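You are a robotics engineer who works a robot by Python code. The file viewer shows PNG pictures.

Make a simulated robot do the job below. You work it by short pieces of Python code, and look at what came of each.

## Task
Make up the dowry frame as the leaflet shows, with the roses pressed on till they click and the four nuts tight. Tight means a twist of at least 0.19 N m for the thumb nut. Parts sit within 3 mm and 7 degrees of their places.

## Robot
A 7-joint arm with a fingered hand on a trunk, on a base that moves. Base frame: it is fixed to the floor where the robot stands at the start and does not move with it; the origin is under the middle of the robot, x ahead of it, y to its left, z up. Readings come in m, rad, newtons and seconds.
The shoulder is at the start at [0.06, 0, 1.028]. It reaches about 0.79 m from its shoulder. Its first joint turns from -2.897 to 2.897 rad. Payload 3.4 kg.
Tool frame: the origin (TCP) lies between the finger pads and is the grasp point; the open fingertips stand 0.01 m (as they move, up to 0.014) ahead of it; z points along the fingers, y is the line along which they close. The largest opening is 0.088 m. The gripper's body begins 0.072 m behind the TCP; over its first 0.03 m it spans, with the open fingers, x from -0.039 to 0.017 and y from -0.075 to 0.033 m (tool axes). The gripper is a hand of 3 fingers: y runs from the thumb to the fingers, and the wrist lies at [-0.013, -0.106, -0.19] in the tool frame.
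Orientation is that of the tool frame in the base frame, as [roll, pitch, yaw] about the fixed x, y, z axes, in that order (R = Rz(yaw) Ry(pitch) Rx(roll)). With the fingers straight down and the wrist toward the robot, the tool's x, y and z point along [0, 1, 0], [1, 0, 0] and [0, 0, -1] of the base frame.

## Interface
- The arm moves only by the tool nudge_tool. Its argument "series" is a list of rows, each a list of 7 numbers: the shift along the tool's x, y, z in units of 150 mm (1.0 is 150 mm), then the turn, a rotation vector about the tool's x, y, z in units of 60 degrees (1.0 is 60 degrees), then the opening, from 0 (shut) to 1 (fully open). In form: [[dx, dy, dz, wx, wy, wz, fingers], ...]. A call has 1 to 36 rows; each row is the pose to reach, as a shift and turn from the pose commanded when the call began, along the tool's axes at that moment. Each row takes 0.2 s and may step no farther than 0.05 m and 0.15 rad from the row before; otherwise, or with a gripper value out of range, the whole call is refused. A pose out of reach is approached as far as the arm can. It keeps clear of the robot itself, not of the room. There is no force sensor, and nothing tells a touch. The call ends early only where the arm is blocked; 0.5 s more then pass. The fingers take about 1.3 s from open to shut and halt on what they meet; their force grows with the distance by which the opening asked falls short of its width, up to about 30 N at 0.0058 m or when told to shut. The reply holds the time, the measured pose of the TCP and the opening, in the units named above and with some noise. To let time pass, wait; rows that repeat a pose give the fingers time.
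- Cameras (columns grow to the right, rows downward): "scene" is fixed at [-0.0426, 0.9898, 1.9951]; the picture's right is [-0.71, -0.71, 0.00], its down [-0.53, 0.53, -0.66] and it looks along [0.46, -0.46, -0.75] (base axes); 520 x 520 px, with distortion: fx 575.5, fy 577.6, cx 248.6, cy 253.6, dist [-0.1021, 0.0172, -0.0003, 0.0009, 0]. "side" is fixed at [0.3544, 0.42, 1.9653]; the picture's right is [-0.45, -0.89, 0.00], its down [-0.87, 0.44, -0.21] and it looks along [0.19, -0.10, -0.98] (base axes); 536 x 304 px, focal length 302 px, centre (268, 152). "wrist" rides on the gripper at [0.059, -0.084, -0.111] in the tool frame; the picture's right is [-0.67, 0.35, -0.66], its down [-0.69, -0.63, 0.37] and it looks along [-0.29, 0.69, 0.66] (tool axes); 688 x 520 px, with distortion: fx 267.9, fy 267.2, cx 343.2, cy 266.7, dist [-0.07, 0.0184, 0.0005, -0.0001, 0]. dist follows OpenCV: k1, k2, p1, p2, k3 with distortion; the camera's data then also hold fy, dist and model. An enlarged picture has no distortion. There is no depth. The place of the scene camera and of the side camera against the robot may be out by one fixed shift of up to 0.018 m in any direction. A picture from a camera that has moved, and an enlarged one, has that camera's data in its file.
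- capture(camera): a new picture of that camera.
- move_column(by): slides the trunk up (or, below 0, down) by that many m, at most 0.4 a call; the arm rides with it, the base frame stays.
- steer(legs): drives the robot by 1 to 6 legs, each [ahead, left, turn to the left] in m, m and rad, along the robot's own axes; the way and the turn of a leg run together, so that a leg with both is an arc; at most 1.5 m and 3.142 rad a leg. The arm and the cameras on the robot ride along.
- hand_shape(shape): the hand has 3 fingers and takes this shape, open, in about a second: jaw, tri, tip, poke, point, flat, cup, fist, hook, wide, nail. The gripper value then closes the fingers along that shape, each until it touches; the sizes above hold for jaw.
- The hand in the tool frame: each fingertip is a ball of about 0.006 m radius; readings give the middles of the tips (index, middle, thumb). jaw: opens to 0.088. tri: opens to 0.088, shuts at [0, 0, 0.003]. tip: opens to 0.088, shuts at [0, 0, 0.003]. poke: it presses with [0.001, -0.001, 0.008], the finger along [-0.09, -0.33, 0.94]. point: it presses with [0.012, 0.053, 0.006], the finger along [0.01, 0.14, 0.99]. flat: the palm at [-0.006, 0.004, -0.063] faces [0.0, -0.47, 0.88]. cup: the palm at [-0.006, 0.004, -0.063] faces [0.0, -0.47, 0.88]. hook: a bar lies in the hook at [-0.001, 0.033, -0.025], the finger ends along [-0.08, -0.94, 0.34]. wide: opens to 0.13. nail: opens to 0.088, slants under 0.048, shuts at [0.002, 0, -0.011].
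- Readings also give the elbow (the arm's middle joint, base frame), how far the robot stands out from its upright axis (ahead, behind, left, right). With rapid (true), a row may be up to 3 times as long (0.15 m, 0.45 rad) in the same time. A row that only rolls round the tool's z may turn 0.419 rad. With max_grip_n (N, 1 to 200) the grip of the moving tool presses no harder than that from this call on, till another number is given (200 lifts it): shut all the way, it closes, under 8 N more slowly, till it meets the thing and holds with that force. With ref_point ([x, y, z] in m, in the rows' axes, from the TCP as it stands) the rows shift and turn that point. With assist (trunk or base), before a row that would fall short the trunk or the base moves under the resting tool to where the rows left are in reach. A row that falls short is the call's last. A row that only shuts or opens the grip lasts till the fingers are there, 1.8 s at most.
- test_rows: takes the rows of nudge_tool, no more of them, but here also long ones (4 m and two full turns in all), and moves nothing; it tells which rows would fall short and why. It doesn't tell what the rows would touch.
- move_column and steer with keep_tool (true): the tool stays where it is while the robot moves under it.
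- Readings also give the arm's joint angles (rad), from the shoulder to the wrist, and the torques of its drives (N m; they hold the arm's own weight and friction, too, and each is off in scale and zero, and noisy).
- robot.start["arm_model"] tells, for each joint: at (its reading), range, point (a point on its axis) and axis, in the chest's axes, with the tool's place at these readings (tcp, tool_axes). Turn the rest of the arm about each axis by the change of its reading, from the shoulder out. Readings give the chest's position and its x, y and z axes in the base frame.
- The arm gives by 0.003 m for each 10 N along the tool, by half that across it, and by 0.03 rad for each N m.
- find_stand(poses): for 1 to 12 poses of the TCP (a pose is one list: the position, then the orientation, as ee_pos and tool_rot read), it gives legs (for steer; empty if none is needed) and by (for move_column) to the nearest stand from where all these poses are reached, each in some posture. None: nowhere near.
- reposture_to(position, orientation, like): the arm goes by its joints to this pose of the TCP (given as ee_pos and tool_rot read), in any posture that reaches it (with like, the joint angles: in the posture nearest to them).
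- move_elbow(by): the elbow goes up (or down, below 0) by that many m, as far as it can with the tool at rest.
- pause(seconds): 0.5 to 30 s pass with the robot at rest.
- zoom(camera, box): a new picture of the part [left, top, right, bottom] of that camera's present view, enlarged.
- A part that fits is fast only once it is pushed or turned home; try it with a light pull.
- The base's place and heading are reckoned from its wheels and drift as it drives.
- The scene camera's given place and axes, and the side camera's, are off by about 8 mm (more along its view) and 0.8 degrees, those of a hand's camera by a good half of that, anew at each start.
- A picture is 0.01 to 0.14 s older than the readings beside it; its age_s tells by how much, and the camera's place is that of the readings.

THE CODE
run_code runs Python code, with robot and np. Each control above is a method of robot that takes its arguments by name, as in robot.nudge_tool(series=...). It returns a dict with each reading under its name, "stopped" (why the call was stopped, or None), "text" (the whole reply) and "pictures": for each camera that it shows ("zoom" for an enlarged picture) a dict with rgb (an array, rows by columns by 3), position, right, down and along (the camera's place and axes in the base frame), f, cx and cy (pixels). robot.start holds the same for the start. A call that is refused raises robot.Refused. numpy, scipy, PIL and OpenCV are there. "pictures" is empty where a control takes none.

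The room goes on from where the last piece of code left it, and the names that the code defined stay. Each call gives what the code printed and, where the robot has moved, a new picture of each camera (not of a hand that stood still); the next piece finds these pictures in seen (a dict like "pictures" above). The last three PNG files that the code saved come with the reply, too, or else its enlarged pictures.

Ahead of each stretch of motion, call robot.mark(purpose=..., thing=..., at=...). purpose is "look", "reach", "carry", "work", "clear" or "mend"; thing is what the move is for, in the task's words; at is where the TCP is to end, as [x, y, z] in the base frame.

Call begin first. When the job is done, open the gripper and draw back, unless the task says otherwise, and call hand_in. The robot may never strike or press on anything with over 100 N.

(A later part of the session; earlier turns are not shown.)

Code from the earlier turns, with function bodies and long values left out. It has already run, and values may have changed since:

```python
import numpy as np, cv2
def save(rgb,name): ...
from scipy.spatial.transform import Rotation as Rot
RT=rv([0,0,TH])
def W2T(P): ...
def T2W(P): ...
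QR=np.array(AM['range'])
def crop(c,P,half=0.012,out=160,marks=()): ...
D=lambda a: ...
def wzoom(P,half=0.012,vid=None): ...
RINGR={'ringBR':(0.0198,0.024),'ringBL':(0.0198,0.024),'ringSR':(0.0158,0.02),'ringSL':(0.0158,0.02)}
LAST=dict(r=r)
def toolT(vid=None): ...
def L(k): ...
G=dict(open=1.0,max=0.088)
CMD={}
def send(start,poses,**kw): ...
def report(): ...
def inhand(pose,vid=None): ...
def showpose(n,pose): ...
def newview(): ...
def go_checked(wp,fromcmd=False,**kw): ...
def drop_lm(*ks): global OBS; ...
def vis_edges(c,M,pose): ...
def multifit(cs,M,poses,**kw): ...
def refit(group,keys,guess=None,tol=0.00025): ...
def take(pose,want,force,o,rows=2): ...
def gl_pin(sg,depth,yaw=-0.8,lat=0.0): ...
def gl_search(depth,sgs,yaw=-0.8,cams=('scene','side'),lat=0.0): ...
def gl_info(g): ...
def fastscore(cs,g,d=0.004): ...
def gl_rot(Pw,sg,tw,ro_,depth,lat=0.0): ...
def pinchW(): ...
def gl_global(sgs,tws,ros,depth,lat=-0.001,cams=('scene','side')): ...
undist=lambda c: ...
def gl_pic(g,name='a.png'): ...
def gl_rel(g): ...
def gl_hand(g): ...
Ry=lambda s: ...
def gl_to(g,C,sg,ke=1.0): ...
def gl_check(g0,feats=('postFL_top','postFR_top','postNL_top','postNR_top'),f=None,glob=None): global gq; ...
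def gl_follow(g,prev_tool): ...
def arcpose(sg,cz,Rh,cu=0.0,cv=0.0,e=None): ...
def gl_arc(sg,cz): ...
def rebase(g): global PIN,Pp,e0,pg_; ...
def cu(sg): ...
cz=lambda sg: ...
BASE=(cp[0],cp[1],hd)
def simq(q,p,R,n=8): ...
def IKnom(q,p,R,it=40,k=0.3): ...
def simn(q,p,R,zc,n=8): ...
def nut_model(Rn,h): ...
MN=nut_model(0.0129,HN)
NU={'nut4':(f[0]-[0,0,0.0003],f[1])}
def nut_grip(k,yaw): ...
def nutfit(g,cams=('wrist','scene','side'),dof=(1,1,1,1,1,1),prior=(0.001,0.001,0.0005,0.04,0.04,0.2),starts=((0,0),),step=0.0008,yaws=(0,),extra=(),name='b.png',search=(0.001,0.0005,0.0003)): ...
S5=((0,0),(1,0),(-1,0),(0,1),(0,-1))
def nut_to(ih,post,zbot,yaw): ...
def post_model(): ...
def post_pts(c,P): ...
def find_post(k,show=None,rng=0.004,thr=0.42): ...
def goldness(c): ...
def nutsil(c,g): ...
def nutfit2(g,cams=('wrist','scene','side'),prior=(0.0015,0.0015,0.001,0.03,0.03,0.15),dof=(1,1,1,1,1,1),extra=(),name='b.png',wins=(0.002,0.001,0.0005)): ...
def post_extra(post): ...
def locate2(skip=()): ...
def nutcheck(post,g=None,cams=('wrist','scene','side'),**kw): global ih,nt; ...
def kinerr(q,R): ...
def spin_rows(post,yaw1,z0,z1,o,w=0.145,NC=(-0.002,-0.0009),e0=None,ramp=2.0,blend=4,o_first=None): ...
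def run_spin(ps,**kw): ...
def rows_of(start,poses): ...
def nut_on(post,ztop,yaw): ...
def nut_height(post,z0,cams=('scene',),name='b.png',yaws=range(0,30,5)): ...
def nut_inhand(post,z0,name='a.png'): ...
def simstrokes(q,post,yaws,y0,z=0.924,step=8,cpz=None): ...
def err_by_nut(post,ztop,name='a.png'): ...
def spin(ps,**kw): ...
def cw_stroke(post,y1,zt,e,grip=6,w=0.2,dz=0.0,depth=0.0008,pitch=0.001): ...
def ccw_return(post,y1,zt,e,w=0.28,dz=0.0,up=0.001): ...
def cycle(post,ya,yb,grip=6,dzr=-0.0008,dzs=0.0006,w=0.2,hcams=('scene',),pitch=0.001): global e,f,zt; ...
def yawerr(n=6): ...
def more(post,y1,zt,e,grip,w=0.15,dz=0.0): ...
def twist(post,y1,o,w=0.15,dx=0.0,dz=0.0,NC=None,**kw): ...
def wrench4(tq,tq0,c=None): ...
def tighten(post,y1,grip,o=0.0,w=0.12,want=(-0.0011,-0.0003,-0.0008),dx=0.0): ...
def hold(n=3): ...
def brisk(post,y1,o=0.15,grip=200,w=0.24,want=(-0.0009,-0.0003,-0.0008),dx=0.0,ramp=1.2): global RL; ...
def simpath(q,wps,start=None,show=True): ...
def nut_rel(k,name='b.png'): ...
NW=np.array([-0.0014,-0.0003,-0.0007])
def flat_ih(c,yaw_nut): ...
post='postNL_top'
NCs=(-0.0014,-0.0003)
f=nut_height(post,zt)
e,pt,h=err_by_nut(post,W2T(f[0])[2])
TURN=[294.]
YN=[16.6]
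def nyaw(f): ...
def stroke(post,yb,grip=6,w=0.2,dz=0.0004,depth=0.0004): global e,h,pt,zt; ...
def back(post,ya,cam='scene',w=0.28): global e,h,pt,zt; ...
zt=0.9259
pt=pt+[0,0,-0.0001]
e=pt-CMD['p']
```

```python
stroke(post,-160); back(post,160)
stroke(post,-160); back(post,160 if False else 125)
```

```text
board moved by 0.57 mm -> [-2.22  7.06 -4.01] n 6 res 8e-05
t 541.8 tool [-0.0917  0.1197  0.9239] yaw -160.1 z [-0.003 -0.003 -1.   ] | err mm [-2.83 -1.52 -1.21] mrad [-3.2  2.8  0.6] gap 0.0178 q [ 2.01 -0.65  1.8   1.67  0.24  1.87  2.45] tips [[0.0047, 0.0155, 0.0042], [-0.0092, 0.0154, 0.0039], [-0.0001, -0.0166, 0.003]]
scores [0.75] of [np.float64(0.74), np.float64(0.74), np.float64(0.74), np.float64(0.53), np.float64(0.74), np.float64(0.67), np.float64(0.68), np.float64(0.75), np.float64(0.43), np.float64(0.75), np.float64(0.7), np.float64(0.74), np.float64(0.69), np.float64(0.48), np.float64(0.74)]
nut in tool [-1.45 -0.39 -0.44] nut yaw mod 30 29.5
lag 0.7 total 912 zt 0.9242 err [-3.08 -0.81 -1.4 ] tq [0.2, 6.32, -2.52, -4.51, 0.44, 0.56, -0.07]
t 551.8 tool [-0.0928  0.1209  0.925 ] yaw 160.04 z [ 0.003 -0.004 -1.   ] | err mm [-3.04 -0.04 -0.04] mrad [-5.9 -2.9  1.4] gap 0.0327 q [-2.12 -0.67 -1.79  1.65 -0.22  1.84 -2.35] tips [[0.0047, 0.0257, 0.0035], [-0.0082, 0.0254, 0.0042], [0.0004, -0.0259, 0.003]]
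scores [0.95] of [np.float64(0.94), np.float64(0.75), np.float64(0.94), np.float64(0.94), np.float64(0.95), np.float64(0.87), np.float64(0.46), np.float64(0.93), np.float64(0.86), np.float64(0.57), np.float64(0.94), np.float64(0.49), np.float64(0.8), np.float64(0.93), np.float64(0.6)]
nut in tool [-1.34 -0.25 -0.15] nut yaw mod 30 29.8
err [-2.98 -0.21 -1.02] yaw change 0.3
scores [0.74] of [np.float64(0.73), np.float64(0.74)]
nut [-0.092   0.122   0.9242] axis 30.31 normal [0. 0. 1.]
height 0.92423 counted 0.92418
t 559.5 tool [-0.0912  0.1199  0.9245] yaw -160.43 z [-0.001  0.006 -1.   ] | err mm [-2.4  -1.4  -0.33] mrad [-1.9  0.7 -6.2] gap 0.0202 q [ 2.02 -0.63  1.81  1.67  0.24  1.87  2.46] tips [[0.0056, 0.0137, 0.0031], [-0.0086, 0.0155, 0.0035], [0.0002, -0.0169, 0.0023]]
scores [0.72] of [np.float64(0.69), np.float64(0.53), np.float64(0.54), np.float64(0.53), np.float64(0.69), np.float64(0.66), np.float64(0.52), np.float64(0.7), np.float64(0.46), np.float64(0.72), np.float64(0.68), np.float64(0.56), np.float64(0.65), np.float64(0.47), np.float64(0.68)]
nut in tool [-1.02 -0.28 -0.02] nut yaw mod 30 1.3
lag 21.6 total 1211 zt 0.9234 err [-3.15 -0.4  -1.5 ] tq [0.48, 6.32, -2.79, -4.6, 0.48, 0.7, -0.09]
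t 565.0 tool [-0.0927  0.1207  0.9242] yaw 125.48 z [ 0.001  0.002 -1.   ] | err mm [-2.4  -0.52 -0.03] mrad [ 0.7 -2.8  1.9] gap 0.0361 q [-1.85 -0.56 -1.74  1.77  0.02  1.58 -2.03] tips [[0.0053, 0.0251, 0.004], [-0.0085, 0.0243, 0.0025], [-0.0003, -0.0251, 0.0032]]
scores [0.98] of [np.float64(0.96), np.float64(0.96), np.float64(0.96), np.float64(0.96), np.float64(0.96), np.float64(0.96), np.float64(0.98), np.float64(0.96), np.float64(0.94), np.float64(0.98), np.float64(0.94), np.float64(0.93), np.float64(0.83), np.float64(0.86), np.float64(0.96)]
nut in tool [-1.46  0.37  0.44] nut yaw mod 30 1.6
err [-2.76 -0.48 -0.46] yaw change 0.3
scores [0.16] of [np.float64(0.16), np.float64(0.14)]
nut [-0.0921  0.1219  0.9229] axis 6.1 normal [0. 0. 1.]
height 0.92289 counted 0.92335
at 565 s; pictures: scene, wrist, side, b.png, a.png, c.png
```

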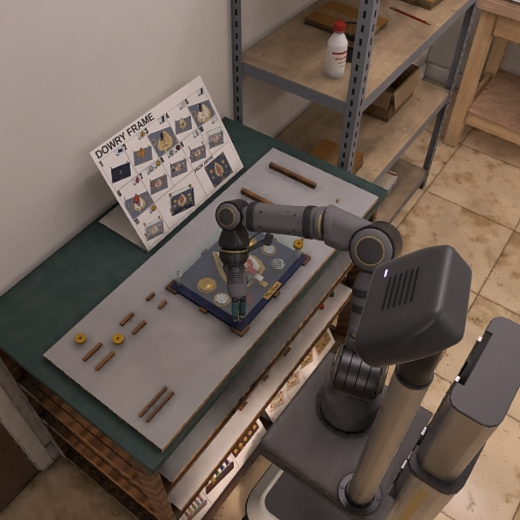

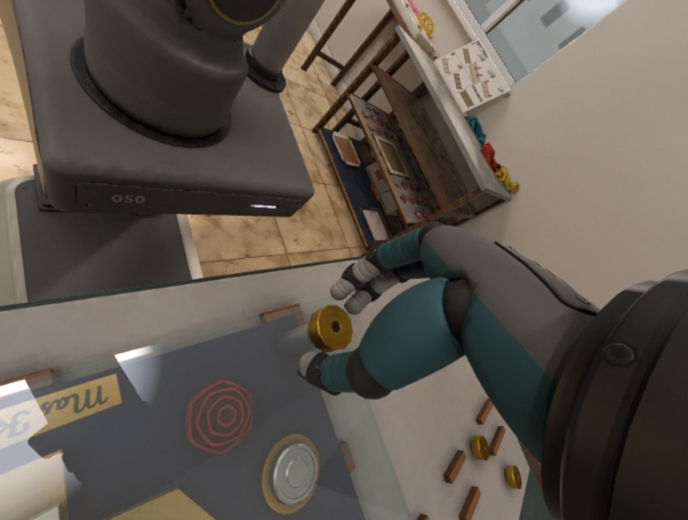

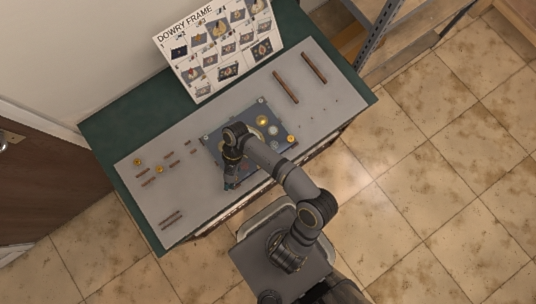

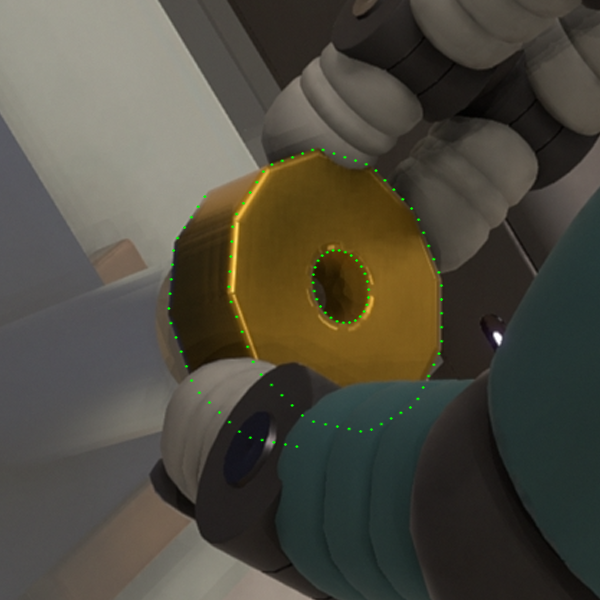

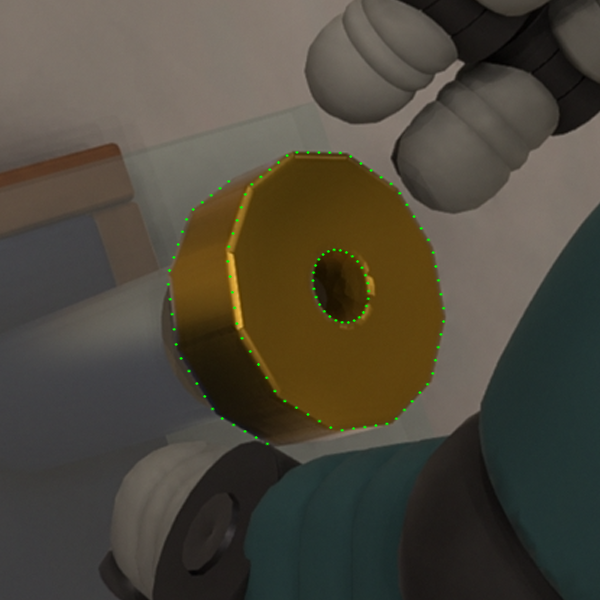

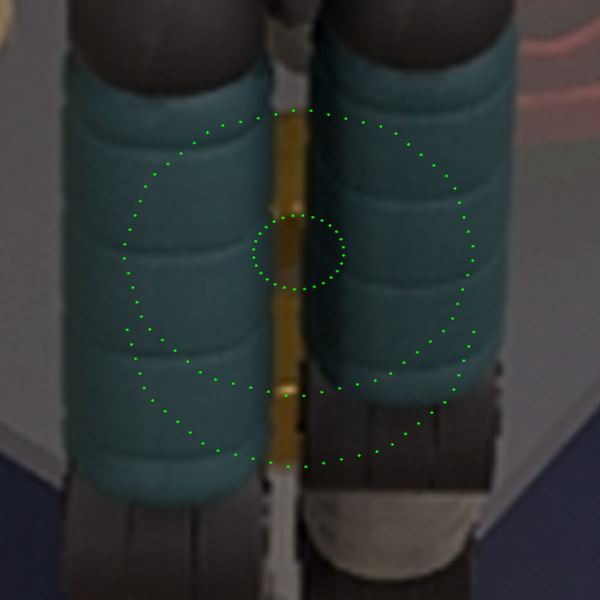

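```python
stroke(post,-135)
for cam in('scene','side'):
    try: g=nut_height(post,zt,cams=(cam,),name='c.png' if cam=='scene' else 'a.png',yaws=(YN[-1],)); print('height',W2T(g[0])[2].round(5),'counted',round(zt,5))
    except ValueError: print('hidden')
```

```text
t 571.5 tool [-0.0905  0.1194  0.9237] yaw -135.16 z [ 0.001 -0.003 -1.   ] | err mm [-2.01 -2.32  0.06] mrad [-3.6 -0.2 -0.7] gap 0.0195 q [ 1.83 -0.49  1.82  1.78 -0.01  1.68  2.26] tips [[0.0065, 0.0155, 0.0032], [-0.0096, 0.0156, 0.0032], [0.001, -0.0165, 0.0018]]
scores [0.74] of [np.float64(0.56), np.float64(0.25), np.float64(0.58), np.float64(0.16), np.float64(0.68), np.float64(0.47), np.float64(0.42), np.float64(0.2), np.float64(0.18), np.float64(0.74), np.float64(0.56), np.float64(0.23), np.float64(0.19), np.float64(0.15), np.float64(0.74)]
nut in tool [-0.96  0.11 -0.27] nut yaw mod 30 17.2
lag 5.6 total 1465 zt 0.9226 err [-2.79 -0.4  -1.23] tq [0.58, 5.02, -2.02, -4.86, 0.21, 0.67, -0.02]
scores [0.29] of [np.float64(0.27), np.float64(0.29)]
nut [-0.092   0.122   0.9224] axis 17.79 normal [0. 0. 1.]
height 0.92241 counted 0.92265
scores [0.11] of [np.float64(0.11), np.float64(0.11)]
nut [-0.0921  0.1219  0.9208] axis 20.3 normal [0. 0. 1.]
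height 0.92082 counted 0.92265
at 572 s; pictures: scene, wrist, side, b.png, c.png, a.png
```

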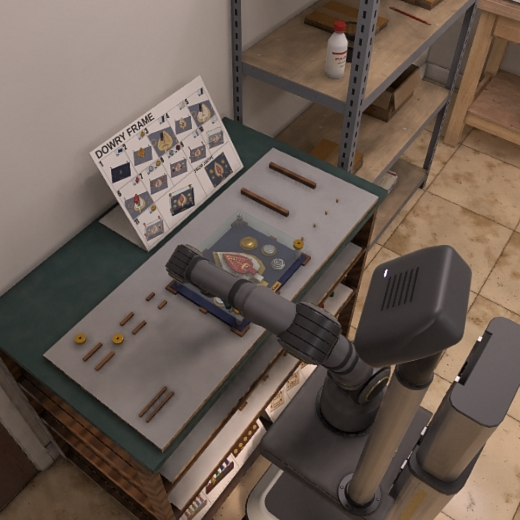

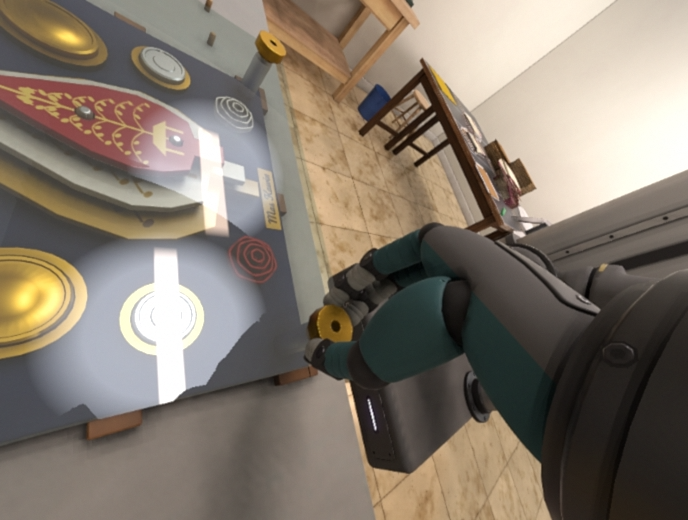

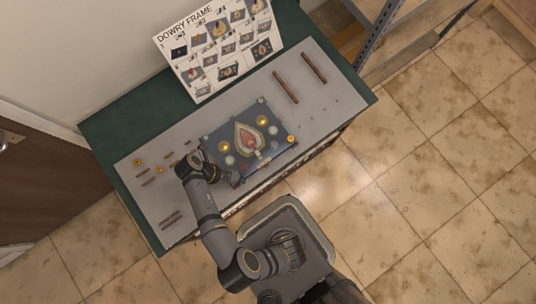

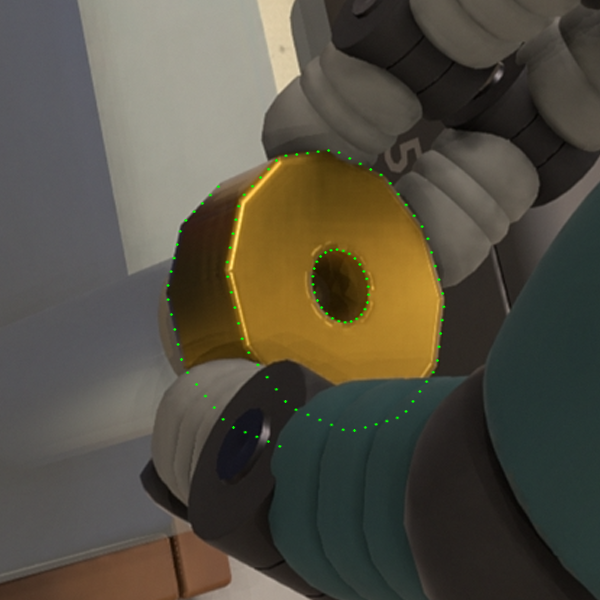

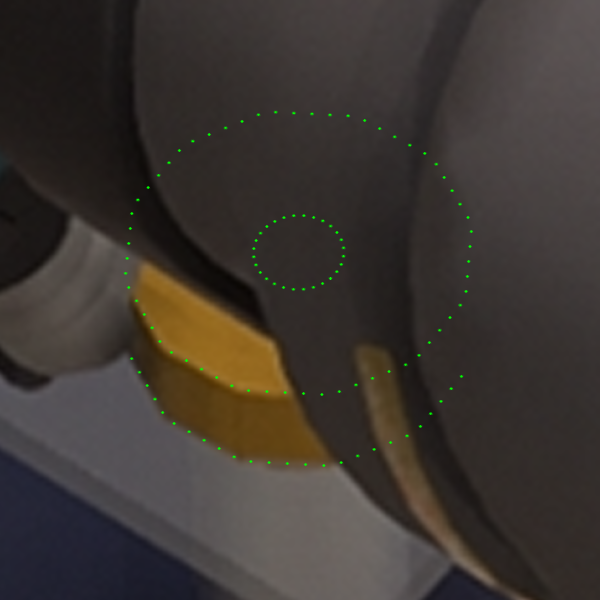

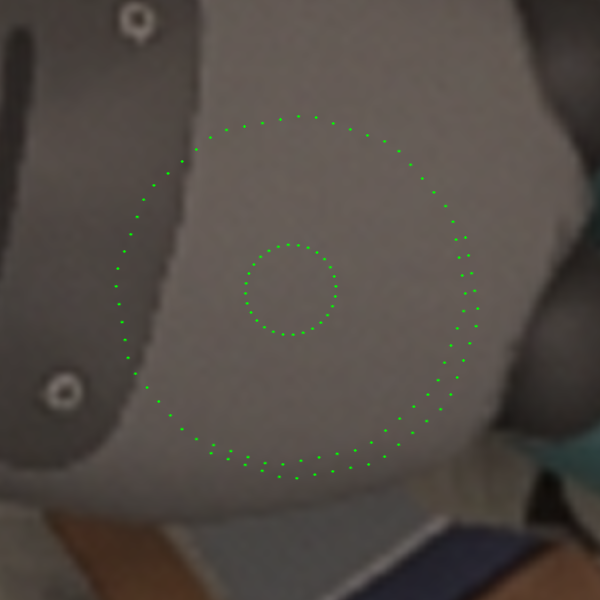

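```python
def brisk(post,y1,o=0.15,grip=200,w=0.24,want=(-0.0008,-0.0003,-0.0008),dx=0.0,ramp=1.2):
    "centre (if open), close firmly, turn briskly to y1; read; open at once"
    global RL
    p0=CMD['p'].copy(); R0=CMD['R']; p,R=toolT(); isopen=G['open']>0.3; d=R@(h[0]-np.array(want))*isopen; print('centre by',(d*1000).round(2))
    z0=p0[2]+e[2]; ps,Qs,d0=spin_rows(post,y1,z0,z0,o,e0=e,w=w,blend=1e9,NC=tuple(h[0][:2]),ramp=ramp); n=len(ps); print('rows',n)
    ps=[(pp+RR@(R.T@d)+RR[:,0]*dx*(i+1)/n,RR,oo) for i,(pp,RR,oo) in enumerate(ps)]
    RL=run_spin([(p0+d,R0,0.32)]*isopen+[(p0+d,R0,o)]+ps,max_grip_n=grip)
    p1=CMD['p'].copy(); R1=CMD['R']; send((p1,R1,o),[(p1,R1,0.42)]); r=LAST['r']; newview()
    Ra=Rot.from_euler('xyz',RL['tool_rot']); Rb=Rot.from_euler('xyz',r['tool_rot'])
    print('loaded: t',RL['t'],'tips',RL['fingertips'],'tq',RL['joint torques']); print('open: t',r['t'],'tq',r['joint torques'],'spring-back mrad',((Rb*Ra.inv()).as_rotvec()*1000).round(1),'mm (tool)',(Rb.inv().apply(np.array(r['ee_pos'])-RL['ee_pos'])*1000).round(1))
    wrench4(RL['joint torques'],r['joint torques'])
def after(post,cam='scene'):
    global zt,e,h,pt
    refit('board',list(RINGR)); report(); h,f=nut_inhand(post,zt,'a.png'); p,R=toolT(); pt=np.r_[L(post)[:2],zt]-R@h[0]; e=pt-CMD['p']; print('err',(e*1000).round(2),'nut advanced (mod 30)',round((YN[-1]-nyaw(f)+4)%30-4,1)); YN.append(nyaw(f))
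    if cam:
        try: g=nut_height(post,zt,cams=(cam,),name='c.png',yaws=(YN[-1],)); print('height',W2T(g[0])[2].round(5),'counted',round(zt,5))
        except ValueError: print('hidden')
zt=0.9226; brisk(post,-175); after(post)
```

```text
centre by [-0. -0. -0.]
rows 4
loaded: t 573.4 tips [[0.0051, 0.0141, 0.003], [-0.0096, 0.0156, 0.0032], [-0.0009, -0.0156, 0.0026]] tq [0.15, 7.12, -2.91, -4.74, 0.79, 0.92, -0.01]
open: t 574.6 tq [1.04, 7.17, -3.68, -3.83, -0.28, 0.32, -0.03] spring-back mrad [-0.2  1.  -5. ] mm (tool) [-1.6  0.4 -0.3]
F tool [4.9 1.4 1.6] twist on hand 0.227 +- 0.069 res [-0.41  0.44  0.04  0.18 -0.06 -0.12  0.  ]
board moved by 0.55 mm -> [-2.34  7.58 -3.64] n 6 res 0.00013
t 574.6 tool [-0.0901  0.121   0.9237] yaw -175.01 z [-0.004 -0.009 -1.   ] | err mm [-1.14  0.09  0.01] mrad [-9.8  1.4  0.2] gap 0.0367 q [ 2.11 -0.67  1.82  1.63  0.35  1.95  2.64] tips [[0.0049, 0.0255, 0.003], [-0.01, 0.0242, 0.0032], [0.0, -0.0244, 0.0026]]
scores [0.92] of [np.float64(0.92), np.float64(0.92), np.float64(0.56), np.float64(0.9), np.float64(0.87), np.float64(0.91), np.float64(0.91), np.float64(0.71), np.float64(0.91), np.float64(0.91), np.float64(0.92), np.float64(0.92), np.float64(0.71), np.float64(0.71), np.float64(0.91)]
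nut in tool [-0.7   0.59  0.61] nut yaw mod 30 9.4
err [-2.47  0.43 -0.5 ] nut advanced (mod 30) 7.8
scores [0.08] of [np.float64(0.08), np.float64(0.07)]
nut [-0.0921  0.1219  0.9227] axis 7.66 normal [0. 0. 1.]
height 0.92266 counted 0.9226
at 575 s; pictures: scene, wrist, side, a.png, c.png
```

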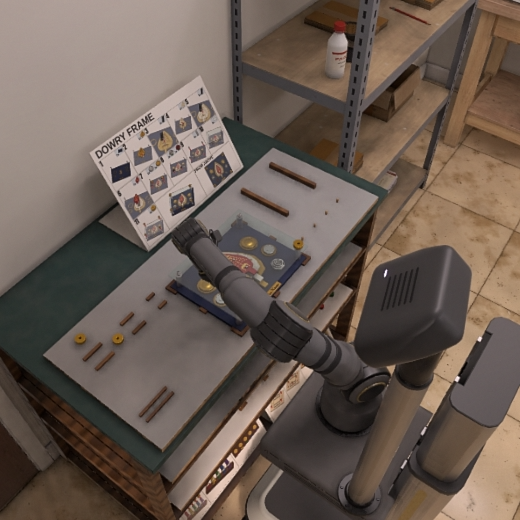

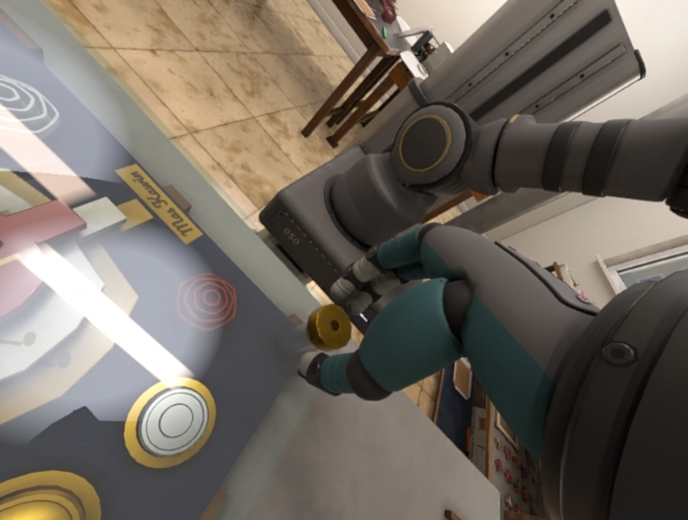

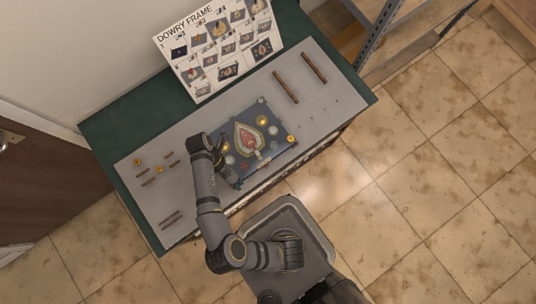

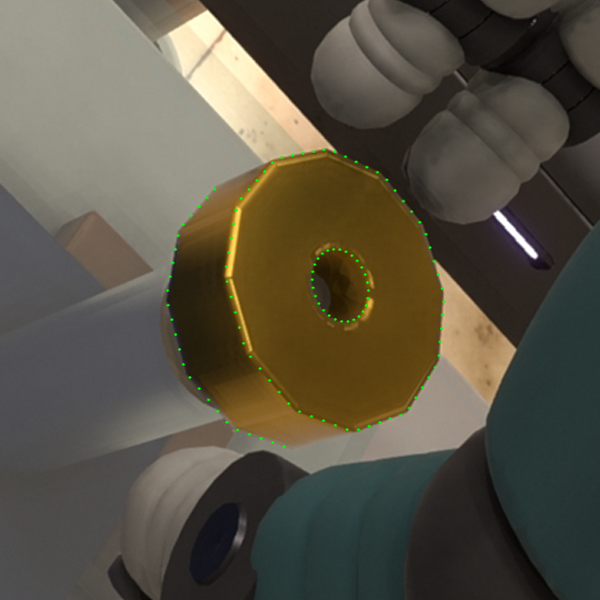

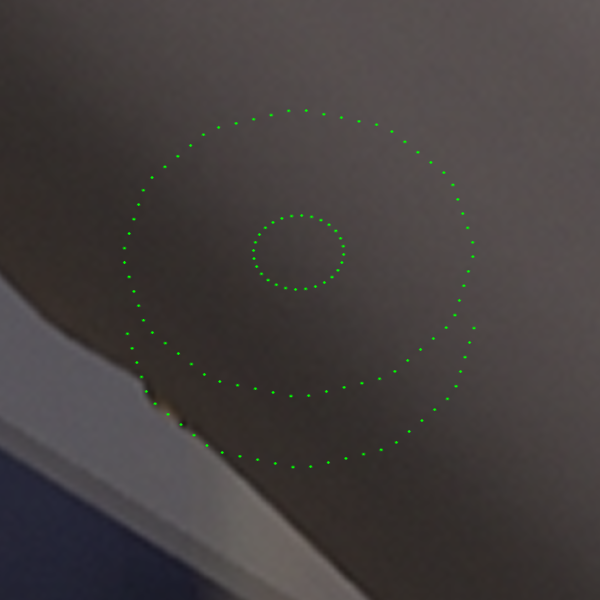

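```python
NCs=(-0.0009,-0.0003)
ccw_return(post,-131,zt,e,dz=-0.0003,up=-0.0003,w=0.24); after(post,None)
assert np.hypot(*(h[0][:2]-NCs))<0.003
brisk(post,-166); after(post,None)
```

```text
t 576.3 tool [-0.0914  0.121   0.9227] yaw -130.86 z [-0.     0.005 -1.   ] | err mm [-2.21  0.25  0.33] mrad [-4.9  2.   2.6] gap 0.0374 q [ 1.79 -0.45  1.81  1.81 -0.05  1.65  2.24] tips [[0.0049, 0.0255, 0.003], [-0.0097, 0.0255, 0.003], [0.0, -0.0244, 0.0026]]
scores [0.95] of [np.float64(0.87), np.float64(0.87), np.float64(0.86), np.float64(0.75), np.float64(0.86), np.float64(0.94), np.float64(0.95), np.float64(0.95), np.float64(0.61), np.float64(0.94), np.float64(0.91), np.float64(0.87), np.float64(0.93), np.float64(0.74), np.float64(0.95)]
nut in tool [ 0.08 -0.86 -1.73] nut yaw mod 30 10.6
err [-3.5   0.65 -1.51] nut advanced (mod 30) -1.2
centre by [ 1.03 -0.16  0.93]
rows 4
loaded: t 578.7 tips [[0.0019, 0.0144, 0.0011], [-0.0083, 0.0136, 0.0028], [-0.0043, -0.0164, 0.0018]] tq [0.43, 6.11, -2.84, -4.28, 0.61, 0.59, 0.08]
open: t 580.3 tq [1.17, 6.62, -3.36, -3.85, -0.29, 0.33, -0.02] spring-back mrad [-0.9 -0.4 -4. ] mm (tool) [-1.4 -1.5 -0.3]
F tool [ 3.3  1.8 -0.4] twist on hand 0.279 +- 0.068 res [-0.07  0.56  0.2   0.13 -0.05 -0.08  0.  ]
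t 580.3 tool [-0.0909  0.1205  0.9223] yaw -166.03 z [ 0.006  0.002 -1.   ] | err mm [-2.26  0.09 -1.09] mrad [-7.1 -1.5 -0.5] gap 0.0378 q [ 2.05 -0.64  1.82  1.66  0.28  1.89  2.54] tips [[0.0045, 0.0239, 0.0029], [-0.009, 0.0237, 0.003], [-0.0011, -0.0245, 0.0017]]
scores [0.93] of [np.float64(0.93), np.float64(0.92), np.float64(0.92), np.float64(0.73), np.float64(0.92), np.float64(0.83), np.float64(0.81), np.float64(0.8), np.float64(0.54), np.float64(0.83), np.float64(0.92), np.float64(0.92), np.float64(0.87), np.float64(0.75), np.float64(0.92)]
nut in tool [-0.56  0.25 -0.66] nut yaw mod 30 25.1
err [-3.09  1.03 -1.45] nut advanced (mod 30) 15.5
at 580 s; pictures: scene, wrist, side, a.png
```

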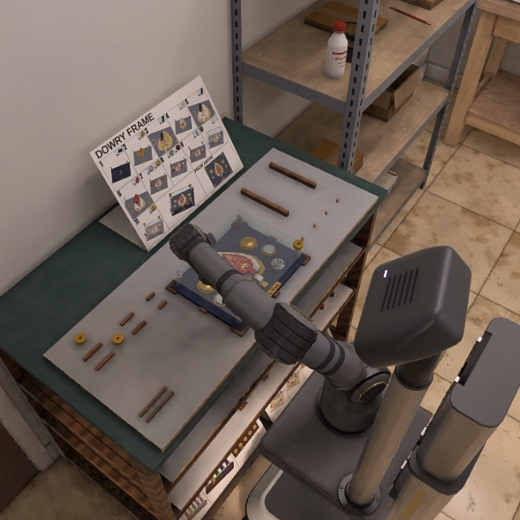

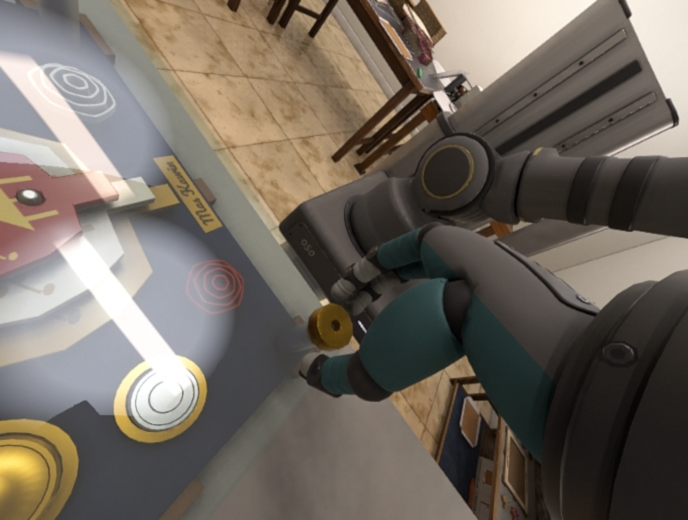

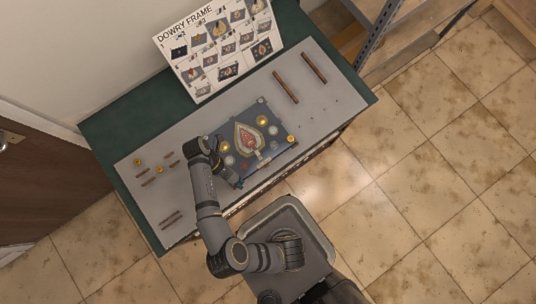

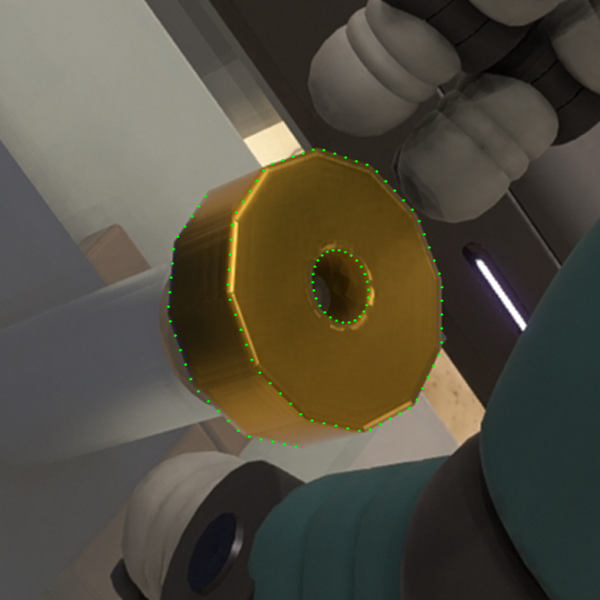

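```python
ccw_return(post,-120,zt,e,dz=-0.0003,up=-0.0001,w=0.24); after(post,None)
assert np.hypot(*(h[0][:2]-NCs))<0.003
brisk(post,-154); after(post,None)
```

```text
t 582.0 tool [-0.0913  0.1212  0.9241] yaw -120.11 z [-0.003  0.009 -1.   ] | err mm [-2.89  1.01  0.54] mrad [ 2.2  1.3 -2.5] gap 0.0378 q [ 1.66 -0.38  1.76  1.87 -0.15  1.57  2.16] tips [[0.0045, 0.0239, 0.0029], [-0.009, 0.0237, 0.003], [-0.0011, -0.0245, 0.0017]]
scores [0.95] of [np.float64(0.93), np.float64(0.94), np.float64(0.93), np.float64(0.91), np.float64(0.93), np.float64(0.88), np.float64(0.87), np.float64(0.88), np.float64(0.79), np.float64(0.88), np.float64(0.94), np.float64(0.95), np.float64(0.95), np.float64(0.94), np.float64(0.94)]
nut in tool [ 0.01 -0.94 -0.26] nut yaw mod 30 25.4
err [-4.11  0.93 -1.19] nut advanced (mod 30) -0.2
centre by [ 1.02  0.15 -0.54]
rows 4
loaded: t 584.6 tips [[0.0049, 0.0061, 0.0008], [-0.009, 0.0143, 0.0029], [0.0083, -0.0011, -0.002]] tq [-3.96, 6.35, 0.26, -5.32, 2.92, 1.78, -0.45]
open: t 585.9 tq [1.22, 6.37, -3.3, -4.07, -0.32, 0.27, -0.03] spring-back mrad [ 2.8 -0.5 -2. ] mm (tool) [-7.  -2.8 -0.2]
F tool [15.3  5.8  1.1] twist on hand 0.134 +- 0.067 res [ 0.33  0.59  0.42  0.01 -0.05 -0.02  0.  ]
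board moved by 0.74 mm -> [-2.65  8.3  -4.3 ] n 6 res 7e-05
t 585.9 tool [-0.089   0.1199  0.9221] yaw -154.01 z [ 0.005  0.003 -1.   ] | err mm [-1.29  0.5  -0.93] mrad [-4.3 -0.7 -0.6] gap 0.038 q [ 1.99 -0.6   1.83  1.69  0.17  1.82  2.42] tips [[0.0043, 0.0251, 0.0035], [-0.0098, 0.0246, 0.0035], [-0.001, -0.0262, 0.0019]]
scores [0.95] of [np.float64(0.95), np.float64(0.95), np.float64(0.74), np.float64(0.88), np.float64(0.94), np.float64(0.86), np.float64(0.86), np.float64(0.83), np.float64(0.82), np.float64(0.88), np.float64(0.95), np.float64(0.95), np.float64(0.91), np.float64(0.91), np.float64(0.94)]
nut in tool [-2.43  0.85 -0.81] nut yaw mod 30 25.6
err [-2.55  0.77 -1.27] nut advanced (mod 30) -0.2
at 586 s; pictures: scene, wrist, side, a.png
```

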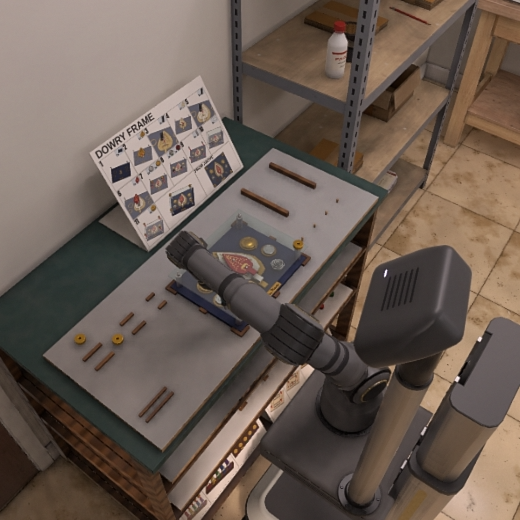

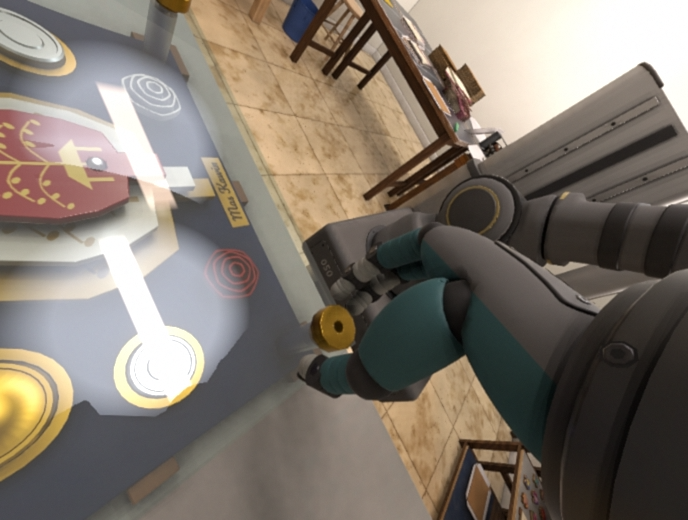

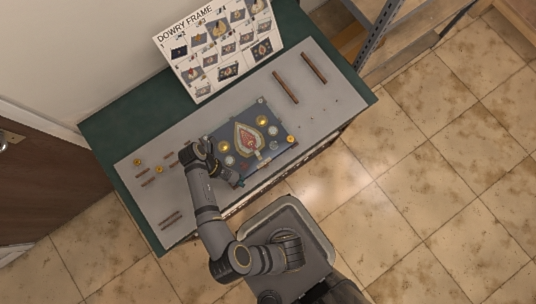

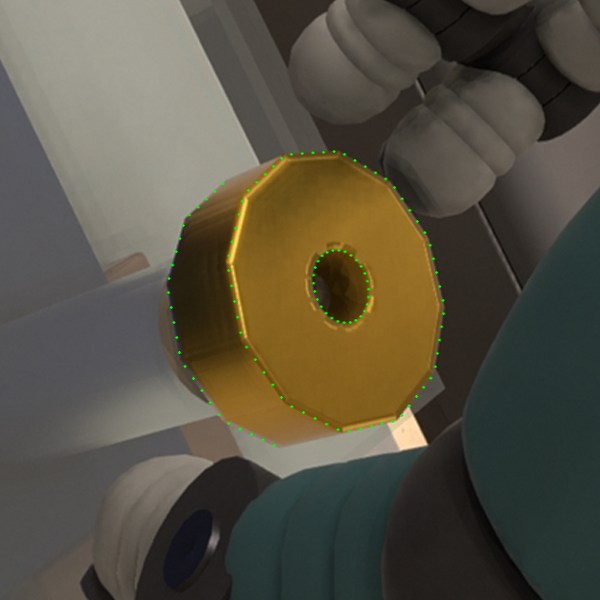

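```python
k='nut2'; NU[k]=nutfit(NU[k],cams=('scene','side'),dof=(1,1,0,0,0,1),prior=(0.002,0.002,0.0005,0.04,0.04,0.3),starts=S5,yaws=(0,),name=None)
yp=54; y0=G['yaw']; p0=CMD['p'].copy(); pg,Rg=nut_grip(k,yp); ecur=np.array([-0.003,0.0,-0.001])
robot.mark(purpose='reach',thing='thumb nut',at=list(T2W(pg)))
wp=[(p0+[0,0,0.028],D(y0+6),0.47),(np.array([0.02,0.21,0.962]),D(y0+0.5*(yp-y0)),None),(np.r_[pg[:2],0.925]-[0.008,0.01,0]-ecur,D(yp-14),None),(pg+[0,0,0.014]-ecur,Rg,None)]
go_checked(wp,fromcmd=True,v=0.04,w=0.14); G['yaw']=yp
nf=nut_rel(k)
```

```text
scores [1.   0.99] of [np.float64(1.99), np.float64(1.99), np.float64(1.99), np.float64(1.99), np.float64(1.99)]
nut [0.1044 0.3266 0.8694] axis 11.03 normal [0. 0. 1.]
t 592.0 tool [0.1021 0.3268 0.8815] yaw 53.98 z [ 0.    -0.001 -1.   ] | err mm [-4.35 -0.87 -2.18] mrad [-0.9 -0.1 -0.3] gap 0.0401 q [ 2.4  -0.62  2.47  1.43  1.05  0.92 -1.25] tips [[0.0053, 0.0262, 0.0037], [-0.0102, 0.0266, 0.0033], [-0.001, -0.027, 0.0019]]
scores [0.98] of [np.float64(0.16), np.float64(0.27), np.float64(0.97), np.float64(0.26), np.float64(0.15), np.float64(0.27), np.float64(0.98), np.float64(0.98), np.float64(0.98), np.float64(0.24), np.float64(0.23), np.float64(0.98), np.float64(0.98), np.float64(0.92), np.float64(0.25), np.float64(0.19), np.float64(0.52), np.float64(0.36), np.float64(0.17), np.float64(0.11), np.float64(0.13), np.float64(0.18), np.float64(0.18), np.float64(0.17), np.float64(0.05)]
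nut [0.1033 0.3263 0.8696] axis 10.42 normal [0. 0. 1.]
in tool [-1.3   0.28 11.95] vs fixed cams [-1.1  -0.36  0.17]
at 592 s; pictures: scene, wrist, side, b.png
```

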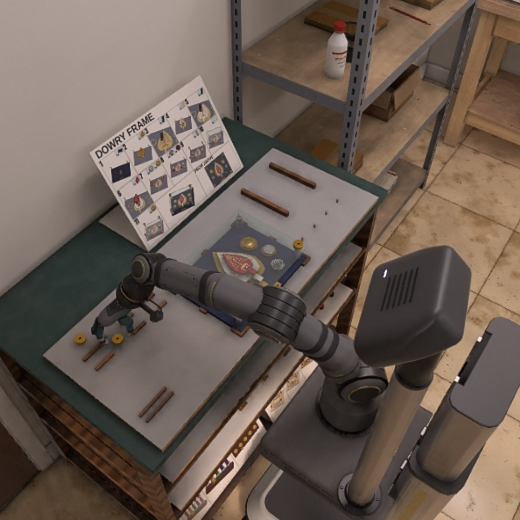

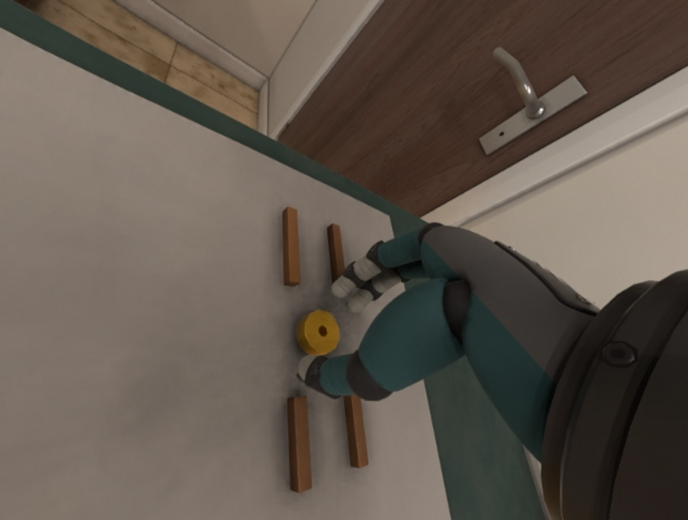

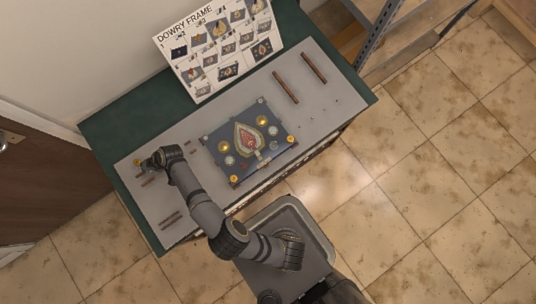

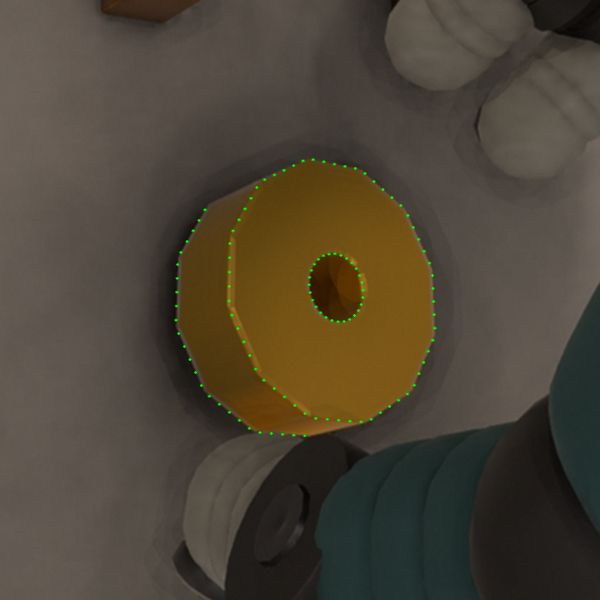

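```python
drop_lm(k)
take(nf,NW,6,0.44,rows=3); report()
c=wzoom(nf[0]-[0,0,0.005],0.022)
nt=multifit([c],MN,[(nf[0]+RT@[a*0.0008,b*0.0008,0],nf[1]) for a in(-2,-1,0,1,2) for b in(-2,-1,0,1,2)],search=(0.0008,0.0004,0.0003),dof=(1,1,1,0,0,1),prior=[0.002,0.002,0.0005,0.01,0.01,0.1]); showpose('nut',nt)
ih=inhand(nt); print((ih[0]*1000).round(2),ih[1][:,2].round(3)); save(crop(c,nt[0]-[0,0,0.006],0.028,600,[(nt[0]+vis_edges(c,MN,nt)[0]@nt[1].T,(0,255,0))]),'b.png')
post='postFL_top'; st=(CMD['p'],CMD['R'],0.0); P=np.r_[L(post)[:2],0.925]+[0.003,0,0]
for ya,yb in ((105,-105),(115,-115),(125,-125)):
    ps=[(CMD['p']+[0,0,0.08],D(60),0.0),(P+[0,0,0.02],D(ya),0.0)]+[(P,D(y),0.0) for y in np.r_[np.linspace(ya,yb,9),np.linspace(yb,ya,9)[1:]]]
    print(ya,yb,robot.test_rows(series=rows_of(st,ps))['text'])
```

```text
move [  0.3   0.5 -12.7]
t 594.3 tool [0.1041 0.3283 0.8691] yaw 54.03 z [ 0.001 -0.    -1.   ] | err mm [-2.57  0.06 -1.9 ] mrad [-0.4 -1.4  0.6] gap 0.0202 q [ 2.35 -0.67  2.38  1.44  1.14  0.93 -1.3 ] tips [[0.0048, 0.015, 0.0031], [-0.0089, 0.0145, 0.0029], [0.0, -0.0174, 0.0019]]
scores [0.75] of [np.float64(0.14), np.float64(0.15), np.float64(0.15), np.float64(0.15), np.float64(0.17), np.float64(0.16), np.float64(0.16), np.float64(0.17), np.float64(0.16), np.float64(0.16), np.float64(0.14), np.float64(0.16), np.float64(0.75), np.float64(0.75), np.float64(0.71), np.float64(0.49), np.float64(0.72), np.float64(0.73), np.float64(0.75), np.float64(0.73), np.float64(0.54), np.float64(0.74), np.float64(0.72), np.float64(0.72), np.float64(0.73)]
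nut [0.1052 0.3273 0.8689] axis 12.02 normal [0. 0. 1.]
[-1.46 -0.14  0.28] [-0.001  0.001 -1.   ]
105 -105 would fall short: row 2, 3, 19 (row 2: joint 1, 6 at its end (1 is at the shoulder); short by 0.023 m and 0.087 rad; another posture of the arm reaches the last pose; with assist the robot looks for a place from which the rows are in reach)
fingertips at the last pose, as now bent (base frame): [[0.686, 0.517, 0.92], [0.699, 0.522, 0.92], [0.704, 0.488, 0.921]]
115 -115 would fall short: row 2, 3, 4, 19 (row 2: joint 1, 6 at its end (1 is at the shoulder); short by 0.045 m and 0.209 rad; another posture of the arm reaches the last pose; with assist the robot looks for a place from which the rows are in reach)
fingertips at the last pose, as now bent (base frame): [[0.684, 0.515, 0.92], [0.696, 0.522, 0.92], [0.707, 0.49, 0.921]]
125 -125 would fall short: row 2, 3, 4, 19 (row 2: joint 1, 6 at its end (1 is at the shoulder); short by 0.063 m and 0.349 rad; the last pose is in reach with the trunk moved by 0.05 m; with assist the robot looks for a place from which the rows are in reach)
fingertips at the last pose, as now bent (base frame): [[0.683, 0.512, 0.92], [0.693, 0.522, 0.92], [0.709, 0.492, 0.921]]
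at 594 s; pictures: scene, wrist, side, b.png
```

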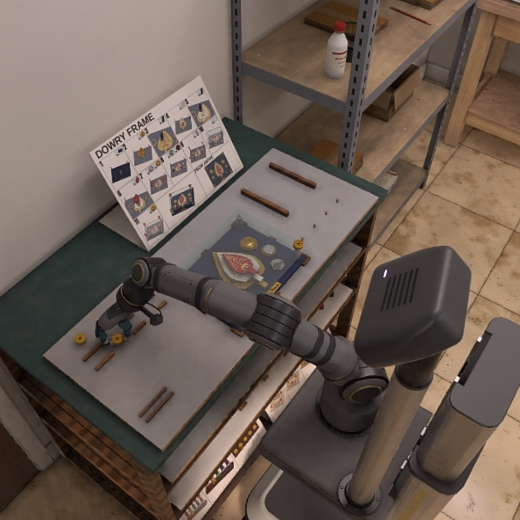

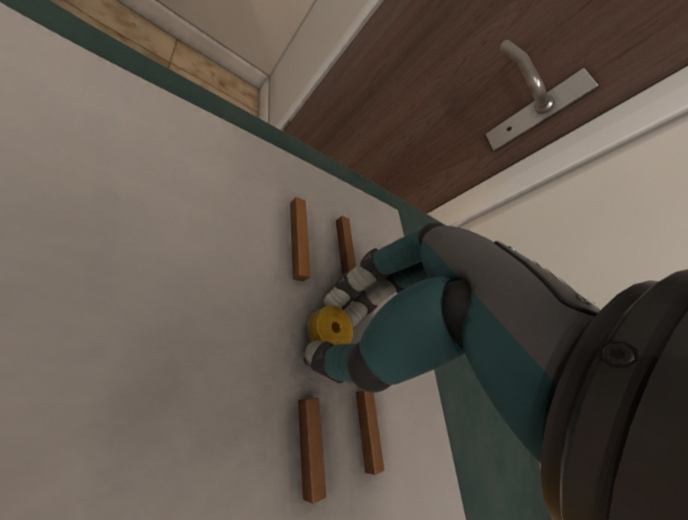

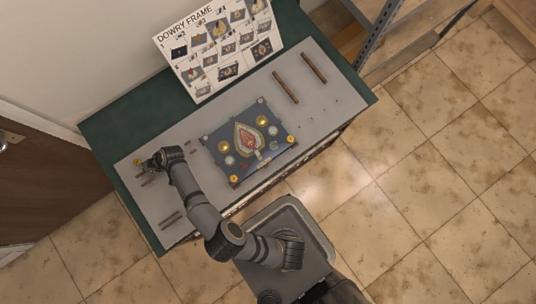

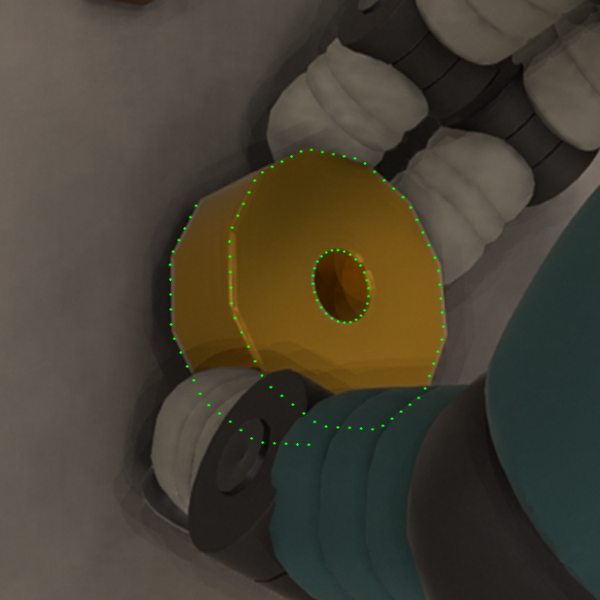

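```python
def scan(post,yaws,pre):
    st=(CMD['p'],CMD['R'],0.0); P=np.r_[L(post)[:2],0.925]+[0.003,0,0]
    ps=pre+[(P-D(y)@np.array([-0.0014,-0.0003,0]),D(y),0.0) for y in yaws]; t=robot.test_rows(series=rows_of(st,ps))['text'].split('\n')[0]
    print(post,{i+1+len(pre):int(y) for i,y in enumerate(yaws)}); print('   ',t[:260])
pre=[(CMD['p']+[0,0,0.08],D(60),0.0),(np.r_[L('postFL_top')[:2],0.945],D(80),0.0)]
scan('postFL_top',[80,85,90,95,100,60,20,-20,-60,-100,-110,-120,-125,-130,-135,-140,-100,-60,-20,20,60,80,85,90,95,100],pre)
pre=[(CMD['p']+[0,0,0.08],D(50),0.0),(np.r_[L('postFL_top')[:2],0.95],D(20),0.0)]
scan('postFR_top',[0,10,20,30,40,50,20,-20,-60,-90,-100,-110,-120,-130,-100,-60,-20,0,10,20,30,40,50],pre)
print(QR.round(2), BASE)
```

```text
postFL_top {3: 80, 4: 85, 5: 90, 6: 95, 7: 100, 8: 60, 9: 20, 10: -20, 11: -60, 12: -100, 13: -110, 14: -120, 15: -125, 16: -130, 17: -135, 18: -140, 19: -100, 20: -60, 21: -20, 22: 20, 23: 60, 24: 80, 25: 85, 26: 90, 27: 95, 28: 100}
    would fall short: row 16, 17, 18, 19 (row 16: joint 6 at its end (1 is at the shoulder); short by 0.002 m and 0.105 rad; another posture of the arm reaches the last pose; with assist the robot looks for a place from which the rows are in reach)
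postFR_top {3: 0, 4: 10, 5: 20, 6: 30, 7: 40, 8: 50, 9: 20, 10: -20, 11: -60, 12: -90, 13: -100, 14: -110, 15: -120, 16: -130, 17: -100, 18: -60, 19: -20, 20: 0, 21: 10, 22: 20, 23: 30, 24: 40, 25: 50}
    would fall short: row 3, 4, 5, 6, 7, 8, 9, 10, 14, 15, 16, 17, 20, 21, 22, 23, 24, 25 (row 3: joint 1 at its end (1 is at the shoulder); short by 0.01 m and 0.017 rad; another posture of the arm reaches the last pose; with assist the robot looks for a place fr
[[-2.86  2.86]
 [-1.47  2.06]
 [-2.57  2.57]
 [ 0.03  2.57]
 [-2.86  2.86]
 [-2.01  2.01]
 [-3.    3.  ]] (np.float64(-0.4551401269054207), np.float64(0.12133046972298359), np.float64(-0.005098996699749336))
at 594 s; pictures: scene, wrist, side
```

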